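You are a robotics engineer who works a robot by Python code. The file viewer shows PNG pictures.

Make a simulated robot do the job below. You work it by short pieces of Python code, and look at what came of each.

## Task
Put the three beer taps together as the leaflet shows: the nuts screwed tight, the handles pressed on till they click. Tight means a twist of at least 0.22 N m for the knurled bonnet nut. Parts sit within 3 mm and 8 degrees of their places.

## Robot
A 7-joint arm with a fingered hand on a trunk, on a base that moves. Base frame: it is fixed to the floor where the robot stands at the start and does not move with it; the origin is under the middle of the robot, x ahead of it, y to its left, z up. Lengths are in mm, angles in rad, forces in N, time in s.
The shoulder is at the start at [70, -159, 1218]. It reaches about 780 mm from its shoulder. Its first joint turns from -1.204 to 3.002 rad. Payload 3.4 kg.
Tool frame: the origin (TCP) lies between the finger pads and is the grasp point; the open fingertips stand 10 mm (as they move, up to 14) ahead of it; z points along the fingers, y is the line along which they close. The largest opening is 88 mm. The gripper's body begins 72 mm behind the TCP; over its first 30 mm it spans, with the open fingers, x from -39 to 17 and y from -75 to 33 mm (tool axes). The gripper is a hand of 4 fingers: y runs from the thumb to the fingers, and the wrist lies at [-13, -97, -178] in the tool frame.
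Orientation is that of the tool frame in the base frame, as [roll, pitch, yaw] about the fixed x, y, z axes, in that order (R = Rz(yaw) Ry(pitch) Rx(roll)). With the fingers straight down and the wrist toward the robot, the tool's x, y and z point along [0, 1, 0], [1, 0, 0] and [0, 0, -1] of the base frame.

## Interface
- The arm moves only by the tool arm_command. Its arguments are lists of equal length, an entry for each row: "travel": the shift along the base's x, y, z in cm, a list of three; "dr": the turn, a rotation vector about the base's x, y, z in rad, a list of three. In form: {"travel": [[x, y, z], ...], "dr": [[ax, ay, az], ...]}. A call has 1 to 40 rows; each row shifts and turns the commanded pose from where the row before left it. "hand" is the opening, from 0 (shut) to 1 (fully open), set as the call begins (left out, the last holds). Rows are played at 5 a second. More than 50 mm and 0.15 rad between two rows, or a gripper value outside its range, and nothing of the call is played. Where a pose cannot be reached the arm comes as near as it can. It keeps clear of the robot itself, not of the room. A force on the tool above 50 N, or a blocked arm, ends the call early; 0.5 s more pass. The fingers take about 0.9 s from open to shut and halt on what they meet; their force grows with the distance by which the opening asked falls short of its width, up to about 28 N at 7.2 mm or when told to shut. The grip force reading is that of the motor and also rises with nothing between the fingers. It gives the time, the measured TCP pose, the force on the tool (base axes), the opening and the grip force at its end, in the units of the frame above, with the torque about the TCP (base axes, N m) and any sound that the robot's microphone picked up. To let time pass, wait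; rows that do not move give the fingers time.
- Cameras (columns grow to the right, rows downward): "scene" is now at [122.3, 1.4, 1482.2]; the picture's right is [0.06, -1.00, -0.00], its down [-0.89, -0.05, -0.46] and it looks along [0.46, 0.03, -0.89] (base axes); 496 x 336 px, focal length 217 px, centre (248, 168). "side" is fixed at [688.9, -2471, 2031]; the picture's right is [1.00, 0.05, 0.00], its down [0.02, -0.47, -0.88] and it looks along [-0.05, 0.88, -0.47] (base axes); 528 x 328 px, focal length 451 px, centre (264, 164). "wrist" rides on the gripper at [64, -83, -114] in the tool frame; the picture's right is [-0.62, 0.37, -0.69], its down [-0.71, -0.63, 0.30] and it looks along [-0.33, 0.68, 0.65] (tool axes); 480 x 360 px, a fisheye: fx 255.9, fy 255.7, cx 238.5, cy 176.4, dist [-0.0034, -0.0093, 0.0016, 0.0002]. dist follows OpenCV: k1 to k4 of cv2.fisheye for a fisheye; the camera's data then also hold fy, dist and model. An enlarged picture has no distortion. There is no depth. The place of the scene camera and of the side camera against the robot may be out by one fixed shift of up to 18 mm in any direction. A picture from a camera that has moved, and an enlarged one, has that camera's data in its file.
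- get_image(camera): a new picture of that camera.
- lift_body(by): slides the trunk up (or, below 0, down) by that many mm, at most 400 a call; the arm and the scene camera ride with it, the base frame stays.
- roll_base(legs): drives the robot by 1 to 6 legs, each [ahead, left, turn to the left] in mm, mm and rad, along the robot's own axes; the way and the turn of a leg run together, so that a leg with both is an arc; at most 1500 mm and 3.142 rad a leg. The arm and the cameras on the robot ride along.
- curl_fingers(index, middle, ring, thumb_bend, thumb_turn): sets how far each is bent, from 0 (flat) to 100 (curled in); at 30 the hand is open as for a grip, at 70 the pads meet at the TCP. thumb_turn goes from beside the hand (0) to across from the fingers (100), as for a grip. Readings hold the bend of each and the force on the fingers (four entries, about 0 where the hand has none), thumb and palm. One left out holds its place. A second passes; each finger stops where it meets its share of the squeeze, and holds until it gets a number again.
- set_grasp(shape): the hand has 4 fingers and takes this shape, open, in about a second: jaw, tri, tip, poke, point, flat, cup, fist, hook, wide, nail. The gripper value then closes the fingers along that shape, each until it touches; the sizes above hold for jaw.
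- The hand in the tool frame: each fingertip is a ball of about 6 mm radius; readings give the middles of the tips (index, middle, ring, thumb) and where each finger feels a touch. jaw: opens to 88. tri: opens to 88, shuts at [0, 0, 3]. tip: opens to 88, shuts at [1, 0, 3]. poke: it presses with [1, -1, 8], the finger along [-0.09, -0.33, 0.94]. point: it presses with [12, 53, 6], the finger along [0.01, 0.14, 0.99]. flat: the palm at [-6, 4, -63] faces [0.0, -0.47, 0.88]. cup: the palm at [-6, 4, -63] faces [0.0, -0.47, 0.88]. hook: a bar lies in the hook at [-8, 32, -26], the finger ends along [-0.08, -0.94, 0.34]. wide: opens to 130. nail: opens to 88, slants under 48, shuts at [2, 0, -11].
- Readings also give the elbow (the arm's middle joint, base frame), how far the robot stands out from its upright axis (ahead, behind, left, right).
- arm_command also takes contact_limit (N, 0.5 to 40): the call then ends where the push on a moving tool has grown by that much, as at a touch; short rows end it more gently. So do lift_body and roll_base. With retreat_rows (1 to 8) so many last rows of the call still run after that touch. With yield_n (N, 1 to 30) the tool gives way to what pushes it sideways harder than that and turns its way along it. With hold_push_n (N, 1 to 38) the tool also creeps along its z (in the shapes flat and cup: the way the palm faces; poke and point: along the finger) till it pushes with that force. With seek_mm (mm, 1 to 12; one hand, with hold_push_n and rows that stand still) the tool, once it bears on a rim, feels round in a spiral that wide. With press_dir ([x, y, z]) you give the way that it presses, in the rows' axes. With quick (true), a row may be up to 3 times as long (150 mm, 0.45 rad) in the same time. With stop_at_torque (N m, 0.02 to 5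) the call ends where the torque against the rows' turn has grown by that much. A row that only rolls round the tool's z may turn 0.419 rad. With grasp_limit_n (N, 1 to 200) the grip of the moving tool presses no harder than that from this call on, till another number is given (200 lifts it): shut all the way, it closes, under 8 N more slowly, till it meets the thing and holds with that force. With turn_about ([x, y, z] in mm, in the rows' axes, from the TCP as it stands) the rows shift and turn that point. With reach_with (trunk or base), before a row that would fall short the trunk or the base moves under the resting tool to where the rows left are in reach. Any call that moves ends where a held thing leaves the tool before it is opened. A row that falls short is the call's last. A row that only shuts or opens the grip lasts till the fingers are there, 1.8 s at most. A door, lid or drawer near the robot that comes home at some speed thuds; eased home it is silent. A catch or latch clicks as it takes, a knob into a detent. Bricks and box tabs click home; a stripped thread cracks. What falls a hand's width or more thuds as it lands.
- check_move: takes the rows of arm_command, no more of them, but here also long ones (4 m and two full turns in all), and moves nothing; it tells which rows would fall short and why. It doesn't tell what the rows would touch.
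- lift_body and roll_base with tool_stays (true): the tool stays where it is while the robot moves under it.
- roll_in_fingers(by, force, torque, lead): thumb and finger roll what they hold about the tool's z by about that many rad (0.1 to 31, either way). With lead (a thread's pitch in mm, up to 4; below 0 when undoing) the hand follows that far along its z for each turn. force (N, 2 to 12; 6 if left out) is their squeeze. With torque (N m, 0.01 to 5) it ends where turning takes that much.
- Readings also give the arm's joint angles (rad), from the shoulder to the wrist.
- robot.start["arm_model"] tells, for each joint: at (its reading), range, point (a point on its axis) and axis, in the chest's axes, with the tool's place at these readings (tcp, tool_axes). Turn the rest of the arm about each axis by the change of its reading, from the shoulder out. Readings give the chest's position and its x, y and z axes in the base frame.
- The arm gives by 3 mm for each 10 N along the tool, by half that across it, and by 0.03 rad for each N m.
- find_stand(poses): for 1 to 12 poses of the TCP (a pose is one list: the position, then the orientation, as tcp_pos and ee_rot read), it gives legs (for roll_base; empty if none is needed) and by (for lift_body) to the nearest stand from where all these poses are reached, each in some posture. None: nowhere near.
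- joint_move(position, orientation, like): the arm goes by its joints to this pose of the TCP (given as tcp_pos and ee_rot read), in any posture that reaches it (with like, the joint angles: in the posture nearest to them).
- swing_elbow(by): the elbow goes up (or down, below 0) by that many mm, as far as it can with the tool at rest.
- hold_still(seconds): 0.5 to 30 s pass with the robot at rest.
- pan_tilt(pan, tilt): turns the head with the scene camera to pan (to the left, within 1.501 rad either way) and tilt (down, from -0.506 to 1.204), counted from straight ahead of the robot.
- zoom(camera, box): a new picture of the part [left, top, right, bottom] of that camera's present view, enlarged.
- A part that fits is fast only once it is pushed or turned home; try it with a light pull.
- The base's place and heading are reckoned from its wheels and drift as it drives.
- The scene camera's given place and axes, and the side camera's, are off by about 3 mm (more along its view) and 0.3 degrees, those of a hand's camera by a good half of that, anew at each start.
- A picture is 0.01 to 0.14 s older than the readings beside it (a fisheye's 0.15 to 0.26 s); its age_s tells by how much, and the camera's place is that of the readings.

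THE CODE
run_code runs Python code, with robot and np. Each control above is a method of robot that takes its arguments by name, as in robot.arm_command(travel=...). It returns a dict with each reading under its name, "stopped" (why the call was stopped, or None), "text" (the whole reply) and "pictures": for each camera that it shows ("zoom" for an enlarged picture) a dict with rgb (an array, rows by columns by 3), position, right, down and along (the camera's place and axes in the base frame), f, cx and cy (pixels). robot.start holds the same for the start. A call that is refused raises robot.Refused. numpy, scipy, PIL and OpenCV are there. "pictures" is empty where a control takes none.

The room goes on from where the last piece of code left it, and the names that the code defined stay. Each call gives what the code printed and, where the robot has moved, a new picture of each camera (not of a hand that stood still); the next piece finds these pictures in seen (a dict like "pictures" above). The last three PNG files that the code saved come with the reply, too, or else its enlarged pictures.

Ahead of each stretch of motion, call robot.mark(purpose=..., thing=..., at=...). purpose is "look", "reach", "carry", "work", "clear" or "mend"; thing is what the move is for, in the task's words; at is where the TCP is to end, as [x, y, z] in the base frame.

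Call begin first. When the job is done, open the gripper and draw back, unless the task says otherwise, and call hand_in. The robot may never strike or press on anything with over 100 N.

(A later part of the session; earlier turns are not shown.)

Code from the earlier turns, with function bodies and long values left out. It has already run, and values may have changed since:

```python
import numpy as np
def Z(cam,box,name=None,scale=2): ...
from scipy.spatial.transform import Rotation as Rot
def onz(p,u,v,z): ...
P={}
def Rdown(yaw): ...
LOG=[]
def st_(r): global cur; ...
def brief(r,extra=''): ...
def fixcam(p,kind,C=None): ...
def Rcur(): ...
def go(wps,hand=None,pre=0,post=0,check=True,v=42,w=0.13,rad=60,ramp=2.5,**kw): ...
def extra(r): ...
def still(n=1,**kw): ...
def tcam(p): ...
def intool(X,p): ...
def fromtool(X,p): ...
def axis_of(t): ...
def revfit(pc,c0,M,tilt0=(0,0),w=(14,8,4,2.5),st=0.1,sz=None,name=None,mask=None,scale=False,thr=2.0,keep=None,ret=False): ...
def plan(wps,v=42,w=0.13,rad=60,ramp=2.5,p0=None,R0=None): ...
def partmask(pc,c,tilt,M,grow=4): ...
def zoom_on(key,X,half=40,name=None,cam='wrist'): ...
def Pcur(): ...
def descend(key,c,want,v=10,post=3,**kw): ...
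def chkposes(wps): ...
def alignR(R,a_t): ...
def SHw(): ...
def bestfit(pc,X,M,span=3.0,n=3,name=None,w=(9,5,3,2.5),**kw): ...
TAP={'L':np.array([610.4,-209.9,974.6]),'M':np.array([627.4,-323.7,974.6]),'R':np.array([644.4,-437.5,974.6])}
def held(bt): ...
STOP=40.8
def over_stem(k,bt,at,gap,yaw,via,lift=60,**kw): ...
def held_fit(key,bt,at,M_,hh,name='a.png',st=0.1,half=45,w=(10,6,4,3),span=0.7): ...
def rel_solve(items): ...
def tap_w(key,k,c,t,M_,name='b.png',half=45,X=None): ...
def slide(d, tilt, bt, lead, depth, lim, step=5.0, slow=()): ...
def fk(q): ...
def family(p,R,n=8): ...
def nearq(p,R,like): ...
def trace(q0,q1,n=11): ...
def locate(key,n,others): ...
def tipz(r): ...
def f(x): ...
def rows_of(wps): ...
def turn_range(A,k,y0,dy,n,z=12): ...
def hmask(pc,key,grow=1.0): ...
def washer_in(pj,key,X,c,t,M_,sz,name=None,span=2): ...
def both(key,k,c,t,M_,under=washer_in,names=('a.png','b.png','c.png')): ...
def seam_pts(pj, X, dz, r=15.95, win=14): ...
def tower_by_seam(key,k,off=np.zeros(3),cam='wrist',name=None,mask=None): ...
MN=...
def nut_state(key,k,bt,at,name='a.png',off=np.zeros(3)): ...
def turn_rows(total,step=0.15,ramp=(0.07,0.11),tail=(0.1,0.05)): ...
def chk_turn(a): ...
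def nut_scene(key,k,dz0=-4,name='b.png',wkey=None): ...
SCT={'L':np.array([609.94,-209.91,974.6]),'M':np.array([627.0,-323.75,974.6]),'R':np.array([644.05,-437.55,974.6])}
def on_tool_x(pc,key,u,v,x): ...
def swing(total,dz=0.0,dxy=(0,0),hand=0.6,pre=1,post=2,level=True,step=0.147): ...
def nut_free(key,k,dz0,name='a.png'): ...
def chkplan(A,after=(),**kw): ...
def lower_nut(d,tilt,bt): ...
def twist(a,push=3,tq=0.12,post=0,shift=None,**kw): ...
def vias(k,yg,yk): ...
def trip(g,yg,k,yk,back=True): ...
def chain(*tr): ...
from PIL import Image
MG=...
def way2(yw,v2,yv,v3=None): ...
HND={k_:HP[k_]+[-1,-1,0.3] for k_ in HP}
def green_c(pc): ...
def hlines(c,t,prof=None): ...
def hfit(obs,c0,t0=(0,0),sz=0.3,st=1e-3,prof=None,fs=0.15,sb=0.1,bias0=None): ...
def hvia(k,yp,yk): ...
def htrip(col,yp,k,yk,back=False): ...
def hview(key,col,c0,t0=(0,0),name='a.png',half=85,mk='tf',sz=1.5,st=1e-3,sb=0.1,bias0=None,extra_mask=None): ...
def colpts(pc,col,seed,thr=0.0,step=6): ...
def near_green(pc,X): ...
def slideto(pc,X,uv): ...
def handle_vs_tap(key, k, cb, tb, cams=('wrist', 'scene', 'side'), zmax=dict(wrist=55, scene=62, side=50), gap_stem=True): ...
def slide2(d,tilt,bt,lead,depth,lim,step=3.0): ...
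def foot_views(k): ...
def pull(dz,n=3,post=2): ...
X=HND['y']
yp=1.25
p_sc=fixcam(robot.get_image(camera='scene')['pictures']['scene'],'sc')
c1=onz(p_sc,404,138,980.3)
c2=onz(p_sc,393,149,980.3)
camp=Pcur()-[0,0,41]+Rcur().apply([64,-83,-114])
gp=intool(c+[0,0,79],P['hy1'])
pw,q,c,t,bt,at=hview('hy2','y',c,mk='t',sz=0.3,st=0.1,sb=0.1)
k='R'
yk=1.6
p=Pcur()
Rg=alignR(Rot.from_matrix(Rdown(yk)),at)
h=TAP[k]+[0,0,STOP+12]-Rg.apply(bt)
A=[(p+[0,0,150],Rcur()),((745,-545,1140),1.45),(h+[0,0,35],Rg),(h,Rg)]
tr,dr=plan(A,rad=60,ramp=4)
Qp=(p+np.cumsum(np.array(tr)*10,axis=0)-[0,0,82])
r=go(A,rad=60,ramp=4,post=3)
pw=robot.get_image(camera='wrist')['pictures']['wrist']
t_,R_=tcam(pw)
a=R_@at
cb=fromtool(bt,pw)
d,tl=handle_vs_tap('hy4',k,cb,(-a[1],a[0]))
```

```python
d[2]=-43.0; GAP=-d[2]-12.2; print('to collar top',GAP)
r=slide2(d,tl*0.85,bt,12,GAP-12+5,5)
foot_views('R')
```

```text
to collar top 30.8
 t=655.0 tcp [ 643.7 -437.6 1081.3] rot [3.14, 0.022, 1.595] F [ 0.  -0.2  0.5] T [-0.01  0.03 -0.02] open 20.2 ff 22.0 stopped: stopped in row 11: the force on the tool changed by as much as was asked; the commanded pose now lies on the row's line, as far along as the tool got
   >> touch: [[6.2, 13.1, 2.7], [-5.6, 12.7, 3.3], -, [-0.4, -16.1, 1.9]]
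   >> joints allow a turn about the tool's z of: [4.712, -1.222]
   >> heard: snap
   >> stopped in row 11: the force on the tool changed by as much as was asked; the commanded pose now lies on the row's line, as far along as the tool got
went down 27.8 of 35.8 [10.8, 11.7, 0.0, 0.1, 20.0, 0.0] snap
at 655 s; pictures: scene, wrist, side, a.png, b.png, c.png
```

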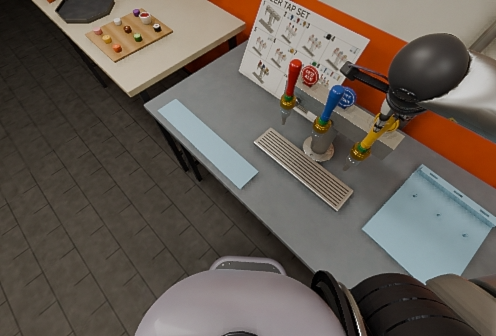

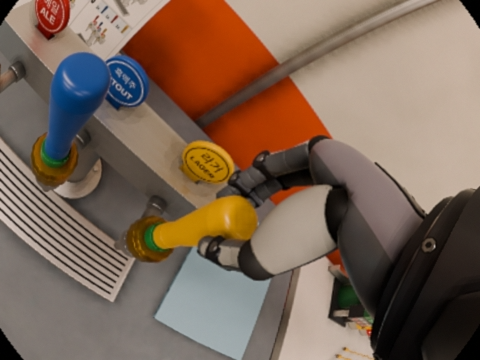

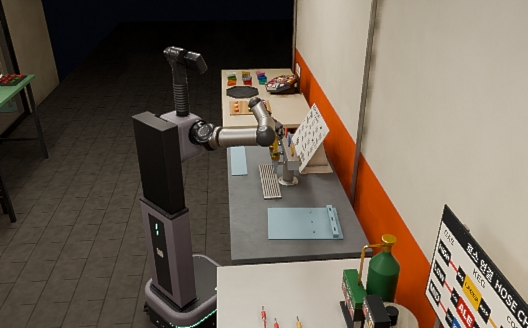

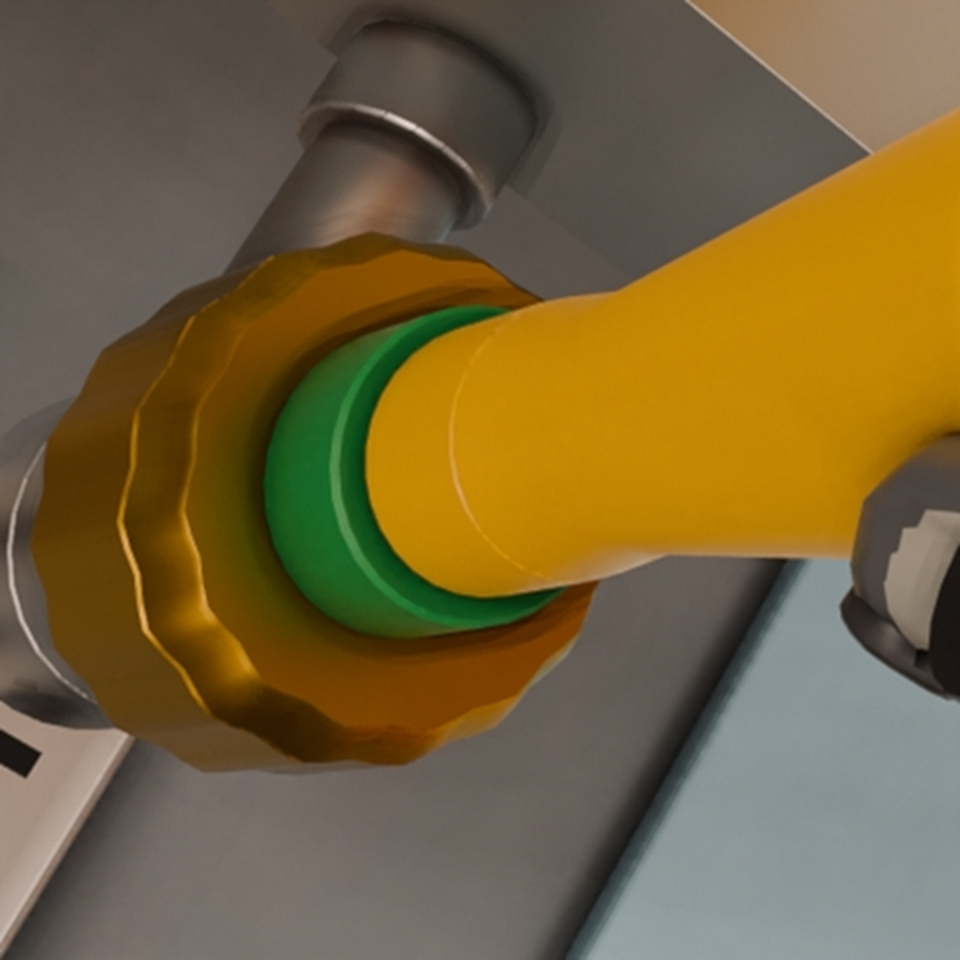

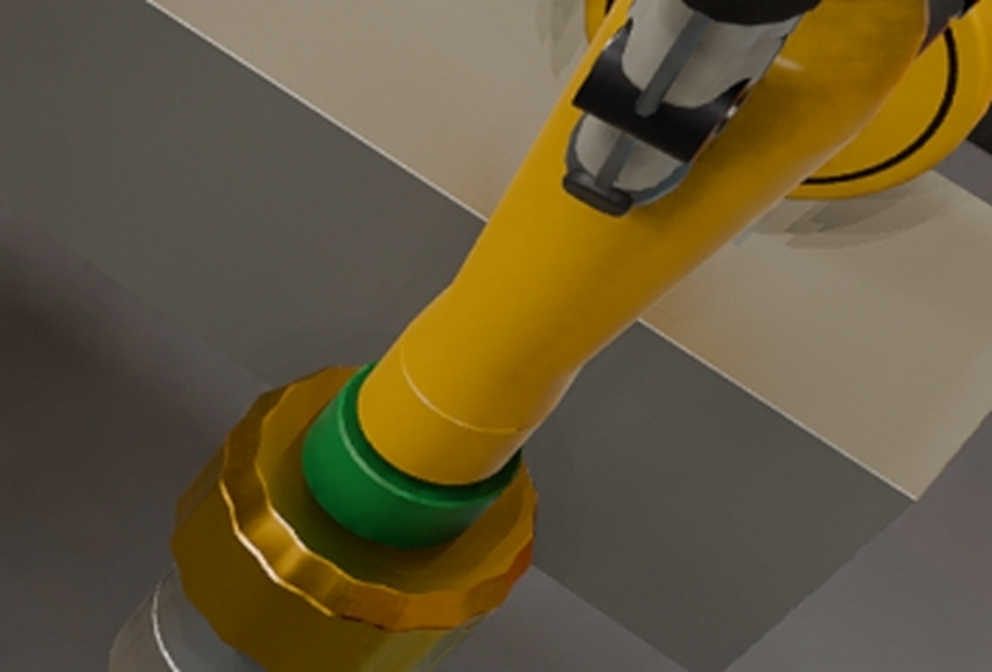

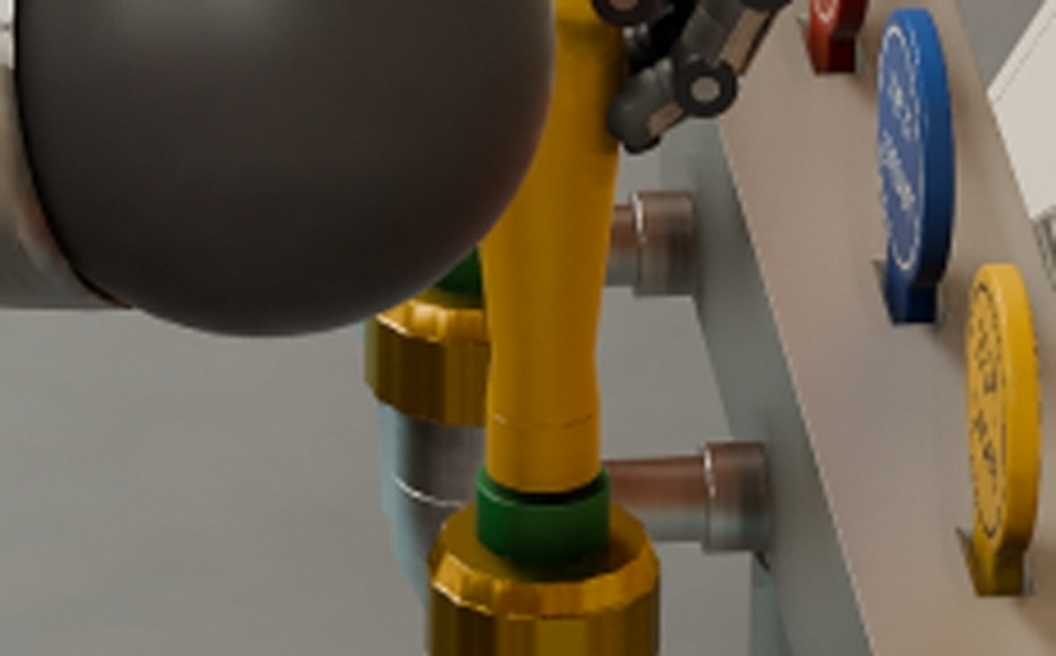

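```python
robot.mark(purpose='work',thing='yellow handle',at=(Pcur()+[0,0,1]).tolist())
z0=cur['tcp_pos'][2]
r=st_(robot.arm_command(travel=[[0,0,0.13]]*7,dr=[[0,0,0]]*7,contact_limit=4)); brief(r); extra(r); print('rose',r['tcp_pos'][2]-z0)
foot_views('R')
p=Pcur()
for e,y in (((770,-620,1150),1.5),((740,-660,1130),1.4),((730,-700,1110),1.35)):
    print(e,chkplan([(p+[0,0,62],Rot.from_matrix(Rdown(1.6))),(e,y)],rad=40))
```

```text
t=656.6 tcp [ 643.3 -439.7 1082.1] rot [3.14, 0.022, 1.598] F [ 0.3 -0.9 -2. ] T [-0.01  0.01 -0.01] open 20.3 ff 22.1 stopped: stopped in row 5: the force on the tool changed by as much as was asked; the commanded pose now lies on the row's line, as far along as the tool got
   >> touch: [[5.8, 14.0, 3.2], [-6.7, 12.8, 3.6], -, [0.0, -16.0, 2.1]]
   >> joints allow a turn about the tool's z of: [4.712, -1.222]
   >> stopped in row 5: the force on the tool changed by as much as was asked; the commanded pose now lies on the row's line, as far along as the tool got
rose 0.7999999999999545
(770, -620, 1150) ok 10 rows
(740, -660, 1130) ok 10 rows
(730, -700, 1110) ok 11 rows
at 657 s; pictures: scene, wrist, side, a.png, b.png, c.png
```

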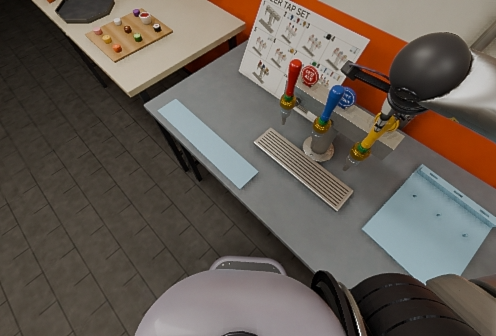

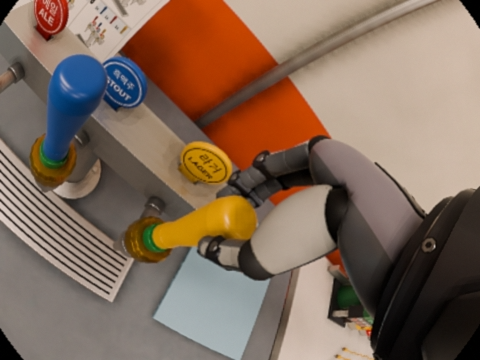

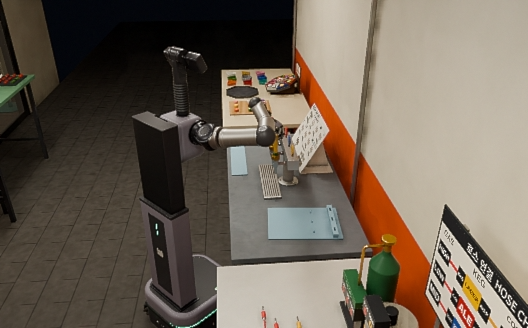

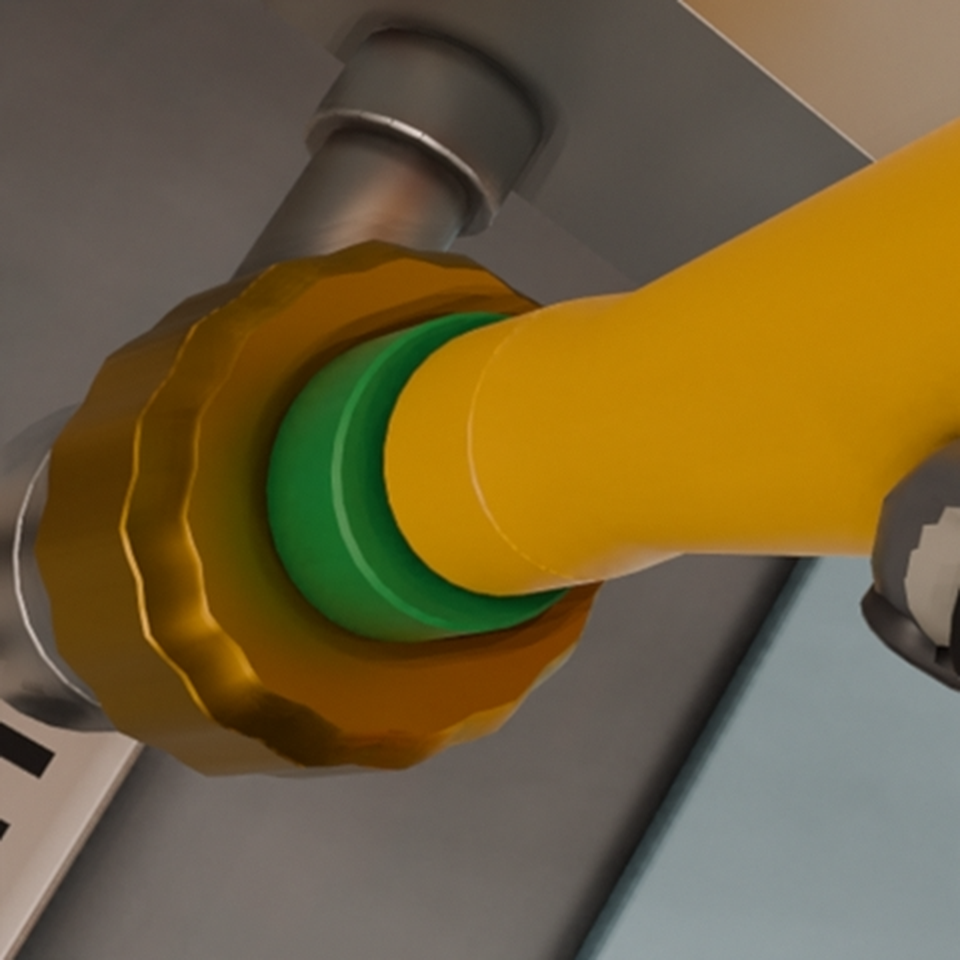

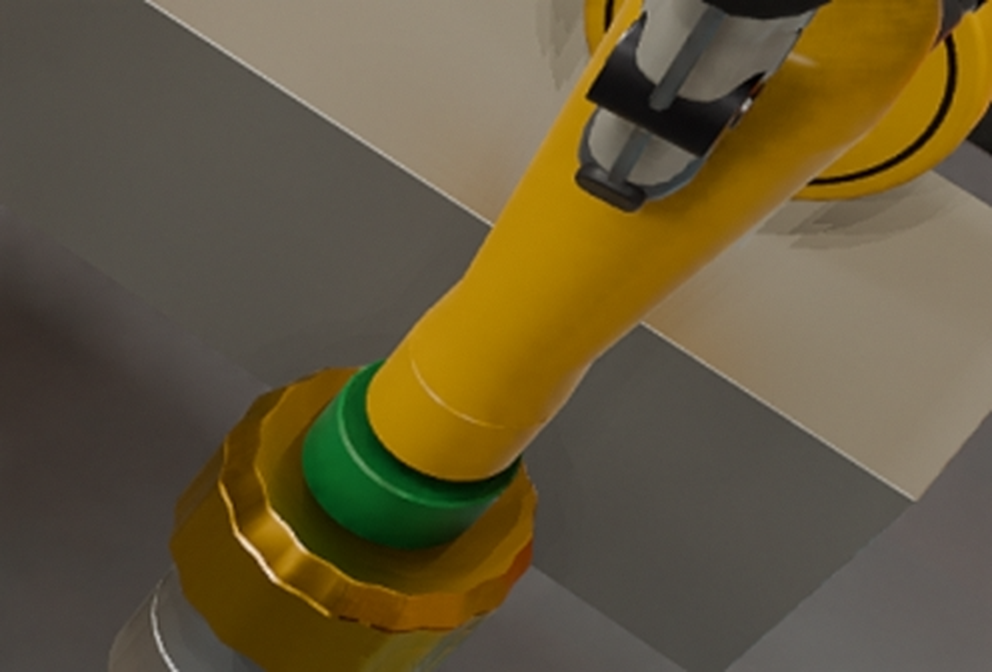

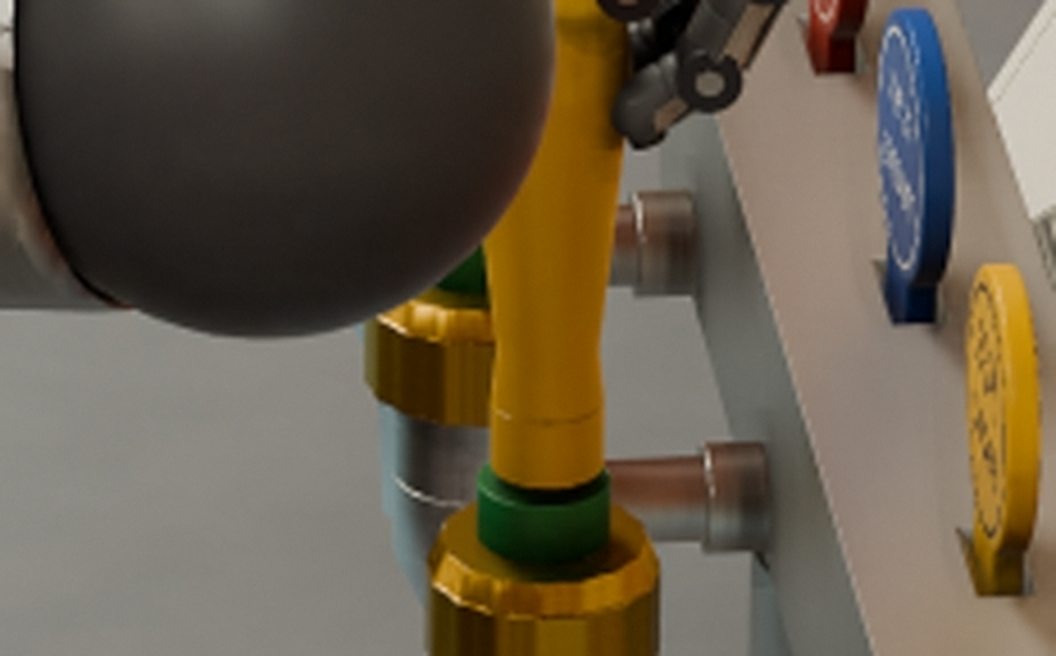

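```python
robot.mark(purpose='clear',thing='yellow handle',at=[740,-660,1130])
r=still(1,hand=0.7)
p=Pcur()
r=go([(p+[0,0,62],Rot.from_matrix(Rdown(1.6))),((740,-660,1130),1.4)],rad=40,post=2,hand=1.0); print(r['joint angles'],r['elbow'])
Z('scene',[255,45,415,175],'a.png'); Z('side',[250,108,310,168],'b.png'); Z('scene',[235,0,385,110],'c.png');
```

```text
t=658.0 tcp [ 644.2 -439.3 1082.5] rot [3.14, 0.022, 1.598] F [ 0.4  0.6 -0.5] T [-0.01  0.01 -0.01] open 62.7 ff 0.1 stopped: None
   >> mean force: [0.15, 0.07, -0.78]
   >> joints allow a turn about the tool's z of: [4.712, -1.222]
rows 12 t=660.7 tcp [ 740.5 -661.7 1127.9] rot [-3.14, 0.001, 1.399] F [0.1 0.3 0.5] T [-0.03  0.03  0.01] open 83.2 ff 0.1 stopped: None
   >> mean force: [0.14, -0.03, -0.23]
   >> joints allow a turn about the tool's z of: [0.175, -0.698]
[2.349, 1.92, 1.497, 2.136, 1.037, 1.988, -2.189] [525.2, -846.0, 1116.6]
at 661 s; pictures: scene, wrist, side, a.png, b.png, c.png
```

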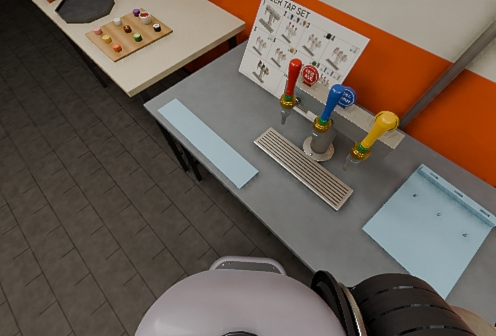

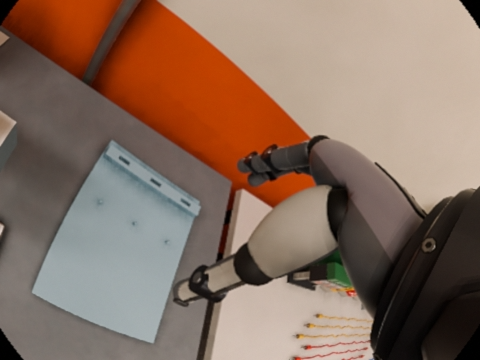

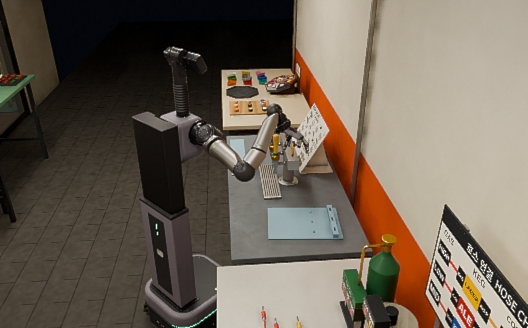

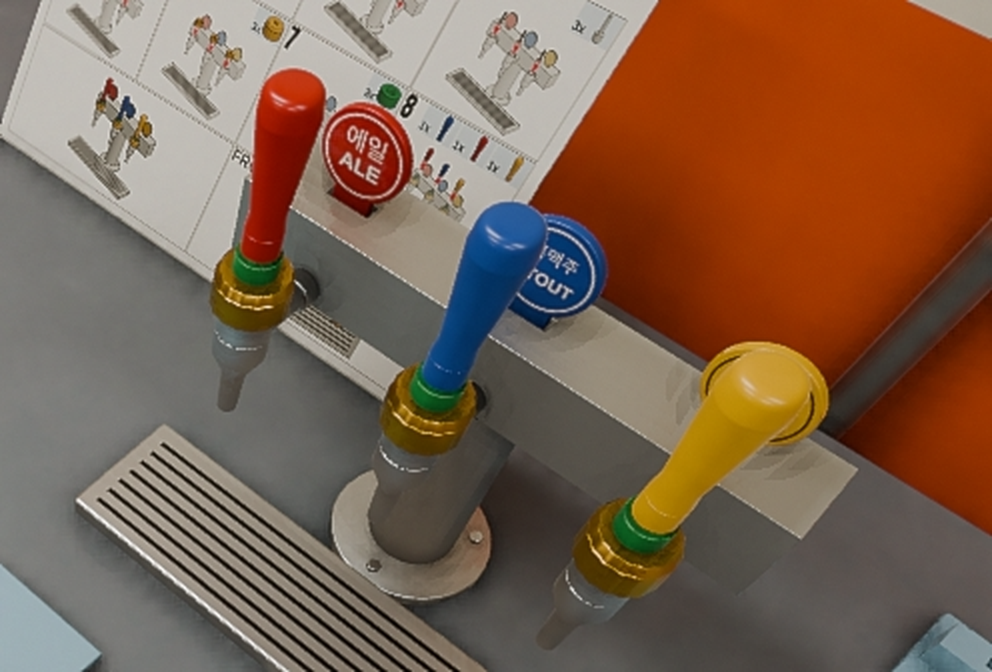

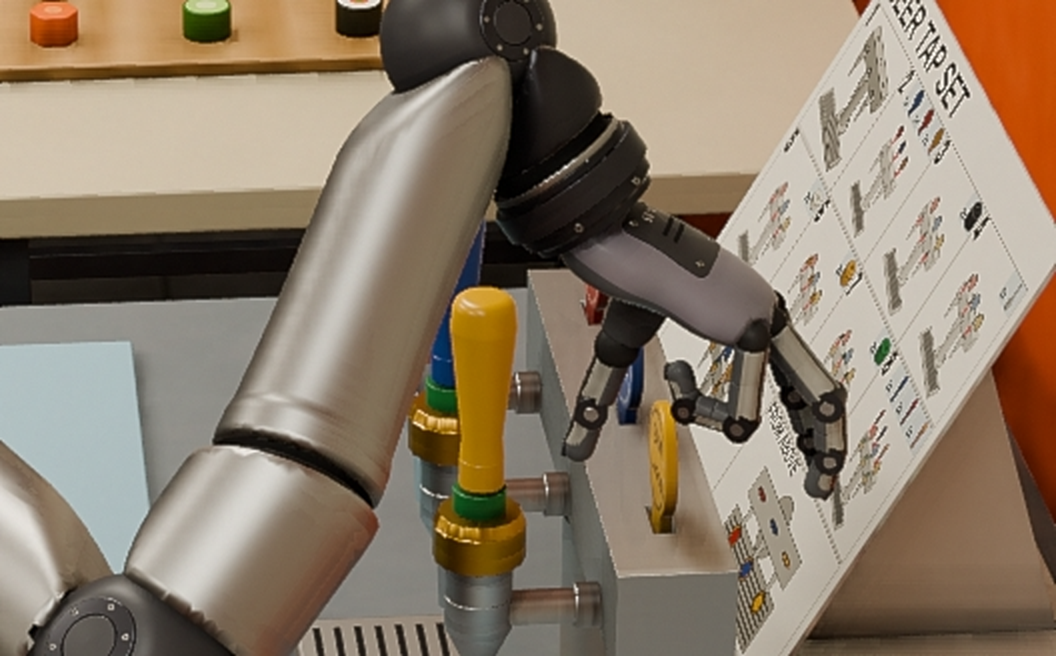

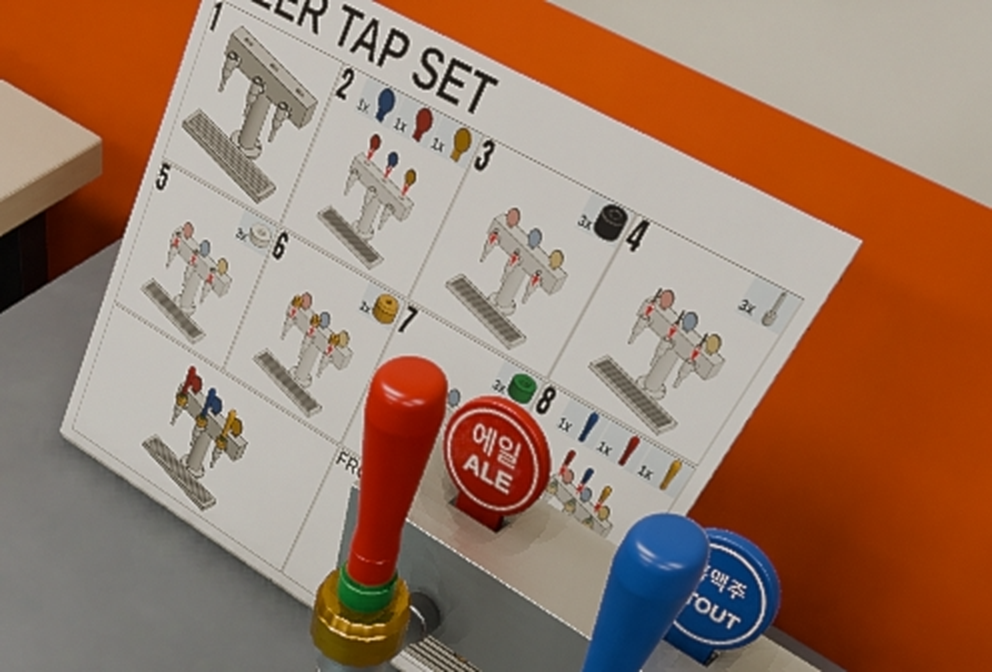

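```python
MHF={'hulls':[[(9.4,0.),(10.,0.6),(10.,12.95)],[(8.87,21.79),(14.97,79.76),(14.45,89.76),(14.05,92.53)]],'rings':[]}
kp=lambda L:(L[:,2]<12.5)|(L[:,2]>24)
for j,nm in zip('LMR','abc'):
    T=SCT[j]; ps=zoom_on('fin'+j,T+[0,0,62],30,cam='scene')
    mk=partmask(ps,T+[0,0,13.2],(0,0),MG,grow=3)|partmask(ps,T+[0,0,25.5],(0,0),MHF,grow=4)
    cn,_,i0=bestfit(ps,T+[0,0,-9.8],MN,span=1.0,st=0.002,sz=0.02,mask=mk)
    cg,_,ig=bestfit(ps,T+[0,0,13.2],MG,span=1.0,st=0.002,sz=0.02,mask=partmask(ps,T+[0,0,25.5],(0,0),MHF,grow=4))
    ch,th,ih=bestfit(ps,T+[0,0,25.6],MHF,span=1.5,st=0.08,sz=0.05,keep=kp,name=nm+'.png',w=(12,6,3,2.5))
    a=axis_of(th); print(j,'collar-nut',(cg-cn)[:2],'foot-nut',(ch-cn)[:2],'tilt deg %.1f'%np.degrees(np.linalg.norm(th)),'middle off',(ch+a*46-cn)[:2],'top off',(ch+a*93-cn)[:2],ih[:20])
```

```text
L collar-nut [0.04 0.48] foot-nut [0.73 0.2 ] tilt deg 0.8 middle off [0.81 0.81] top off [0.88 1.43] inl 145/271 rms 0.34
M collar-nut [-0.88  0.11] foot-nut [-3.54 -1.33] tilt deg 2.1 middle off [-1.97 -0.65] top off [-0.38  0.04] inl 110/271 rms 0.36
R collar-nut [-0.12  0.79] foot-nut [0.57 1.01] tilt deg 0.2 middle off [0.66 1.16] top off [0.75 1.3 ] inl 119/276 rms 0.36
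at 661 s; pictures: a.png, b.png, c.png
```

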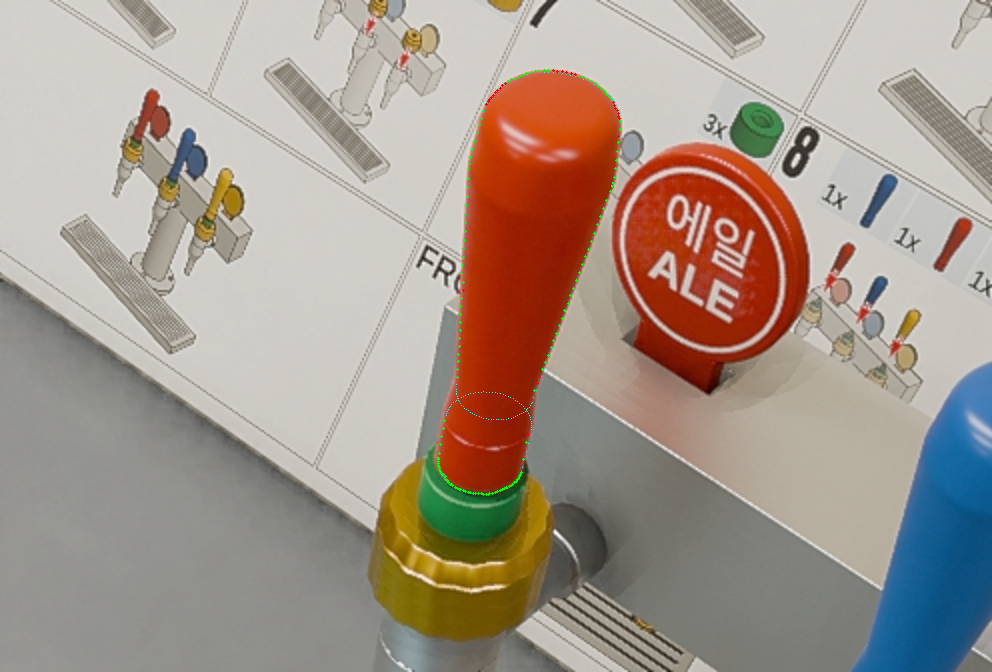

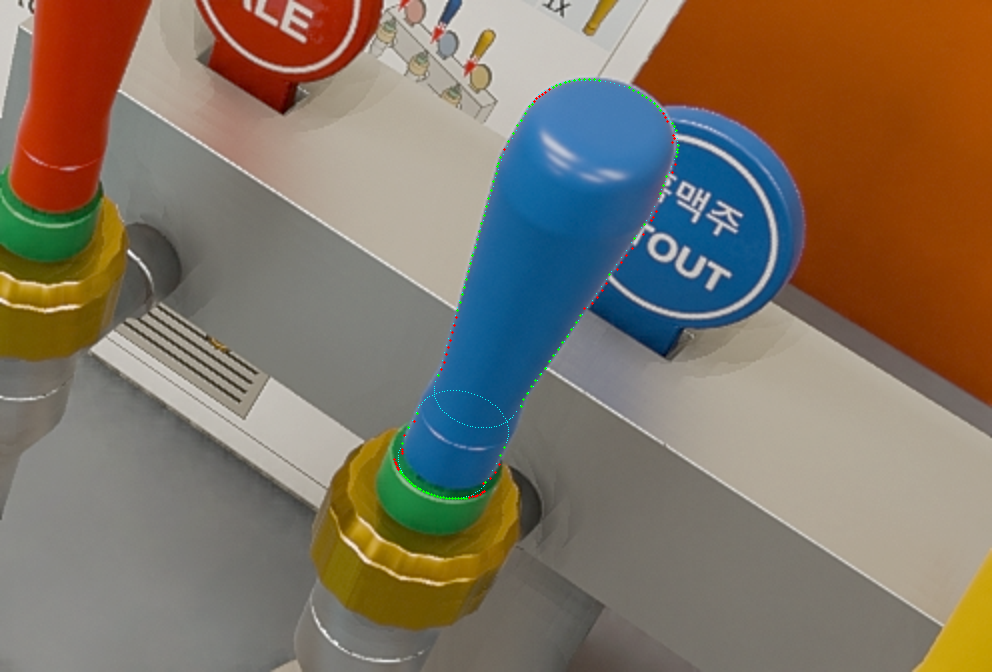

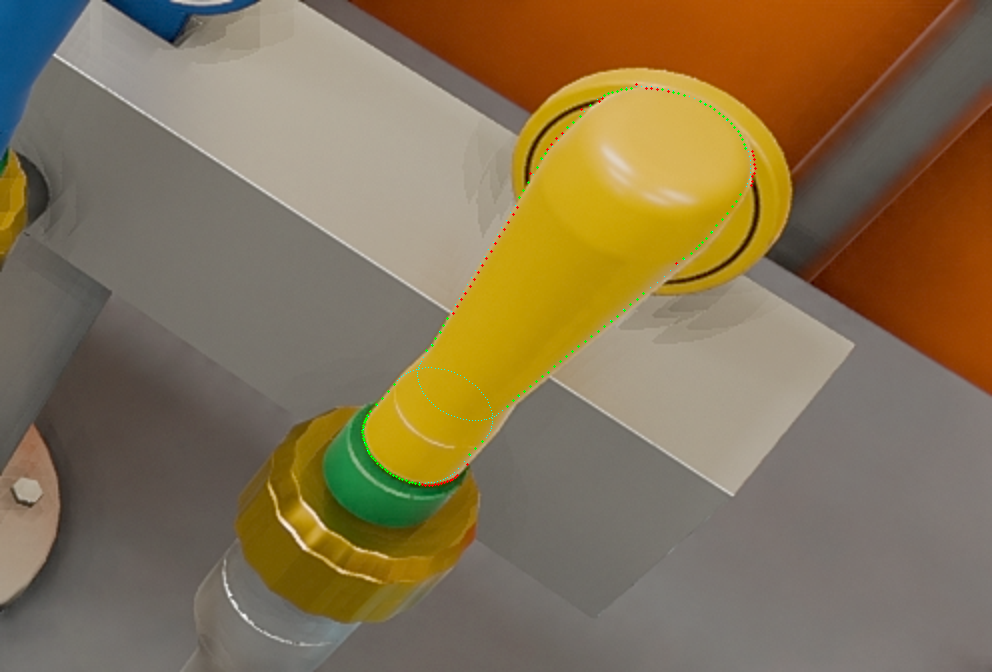

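```python
T=SCT['M']; ps=zoom_on('finM2',T+[0,0,40],16,cam='scene')
ch,th,ih=revfit(ps,T+[0,0,25.8],MHF,st=0.01,sz=0.05,keep=kp,name='a.png',w=(4,3,2.5)); print(ch-T,np.degrees(np.linalg.norm(th)),ih)
ps=zoom_on('finM3',T+[0,0,62],30,cam='scene')
ch,th,ih=revfit(ps,ch,MHF,st=0.08,sz=0.05,keep=kp,name='b.png',w=(3,2.5,2.5)); print(ch-T,ch+axis_of(th)*93-T,np.degrees(np.linalg.norm(th)),ih)
print([ (l['time_s'],l['heard']) for l in LOG if l.get('heard')])
```

```text
[-0.22  0.23 25.8 ] 0.868912939196089 inl 86/338 rms 0.37 scale 1.0000
[-0.37  0.25 25.8 ] [ -0.6    0.16 118.8 ] 0.15587932677189442 inl 118/269 rms 0.34 scale 1.0000
[(114.2, 'thud'), (156.3, 'thud'), (613.6, 'snap'), (636.3, 'snap'), (655.0, 'snap')]
at 661 s; pictures: a.png, b.png
```

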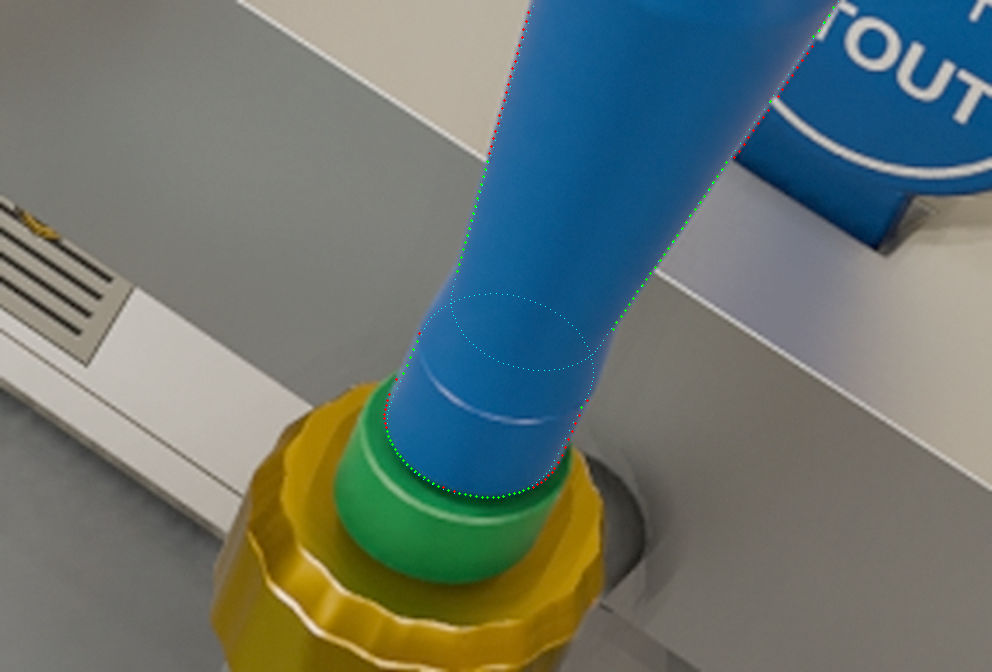

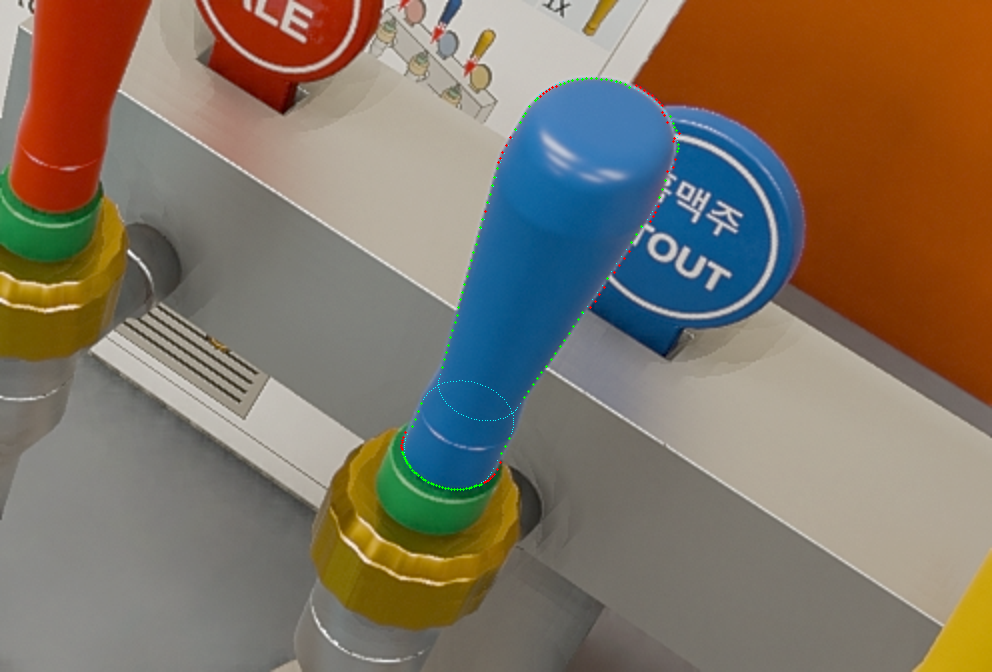

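Request:
hand_in()

```text
Handed in.
```

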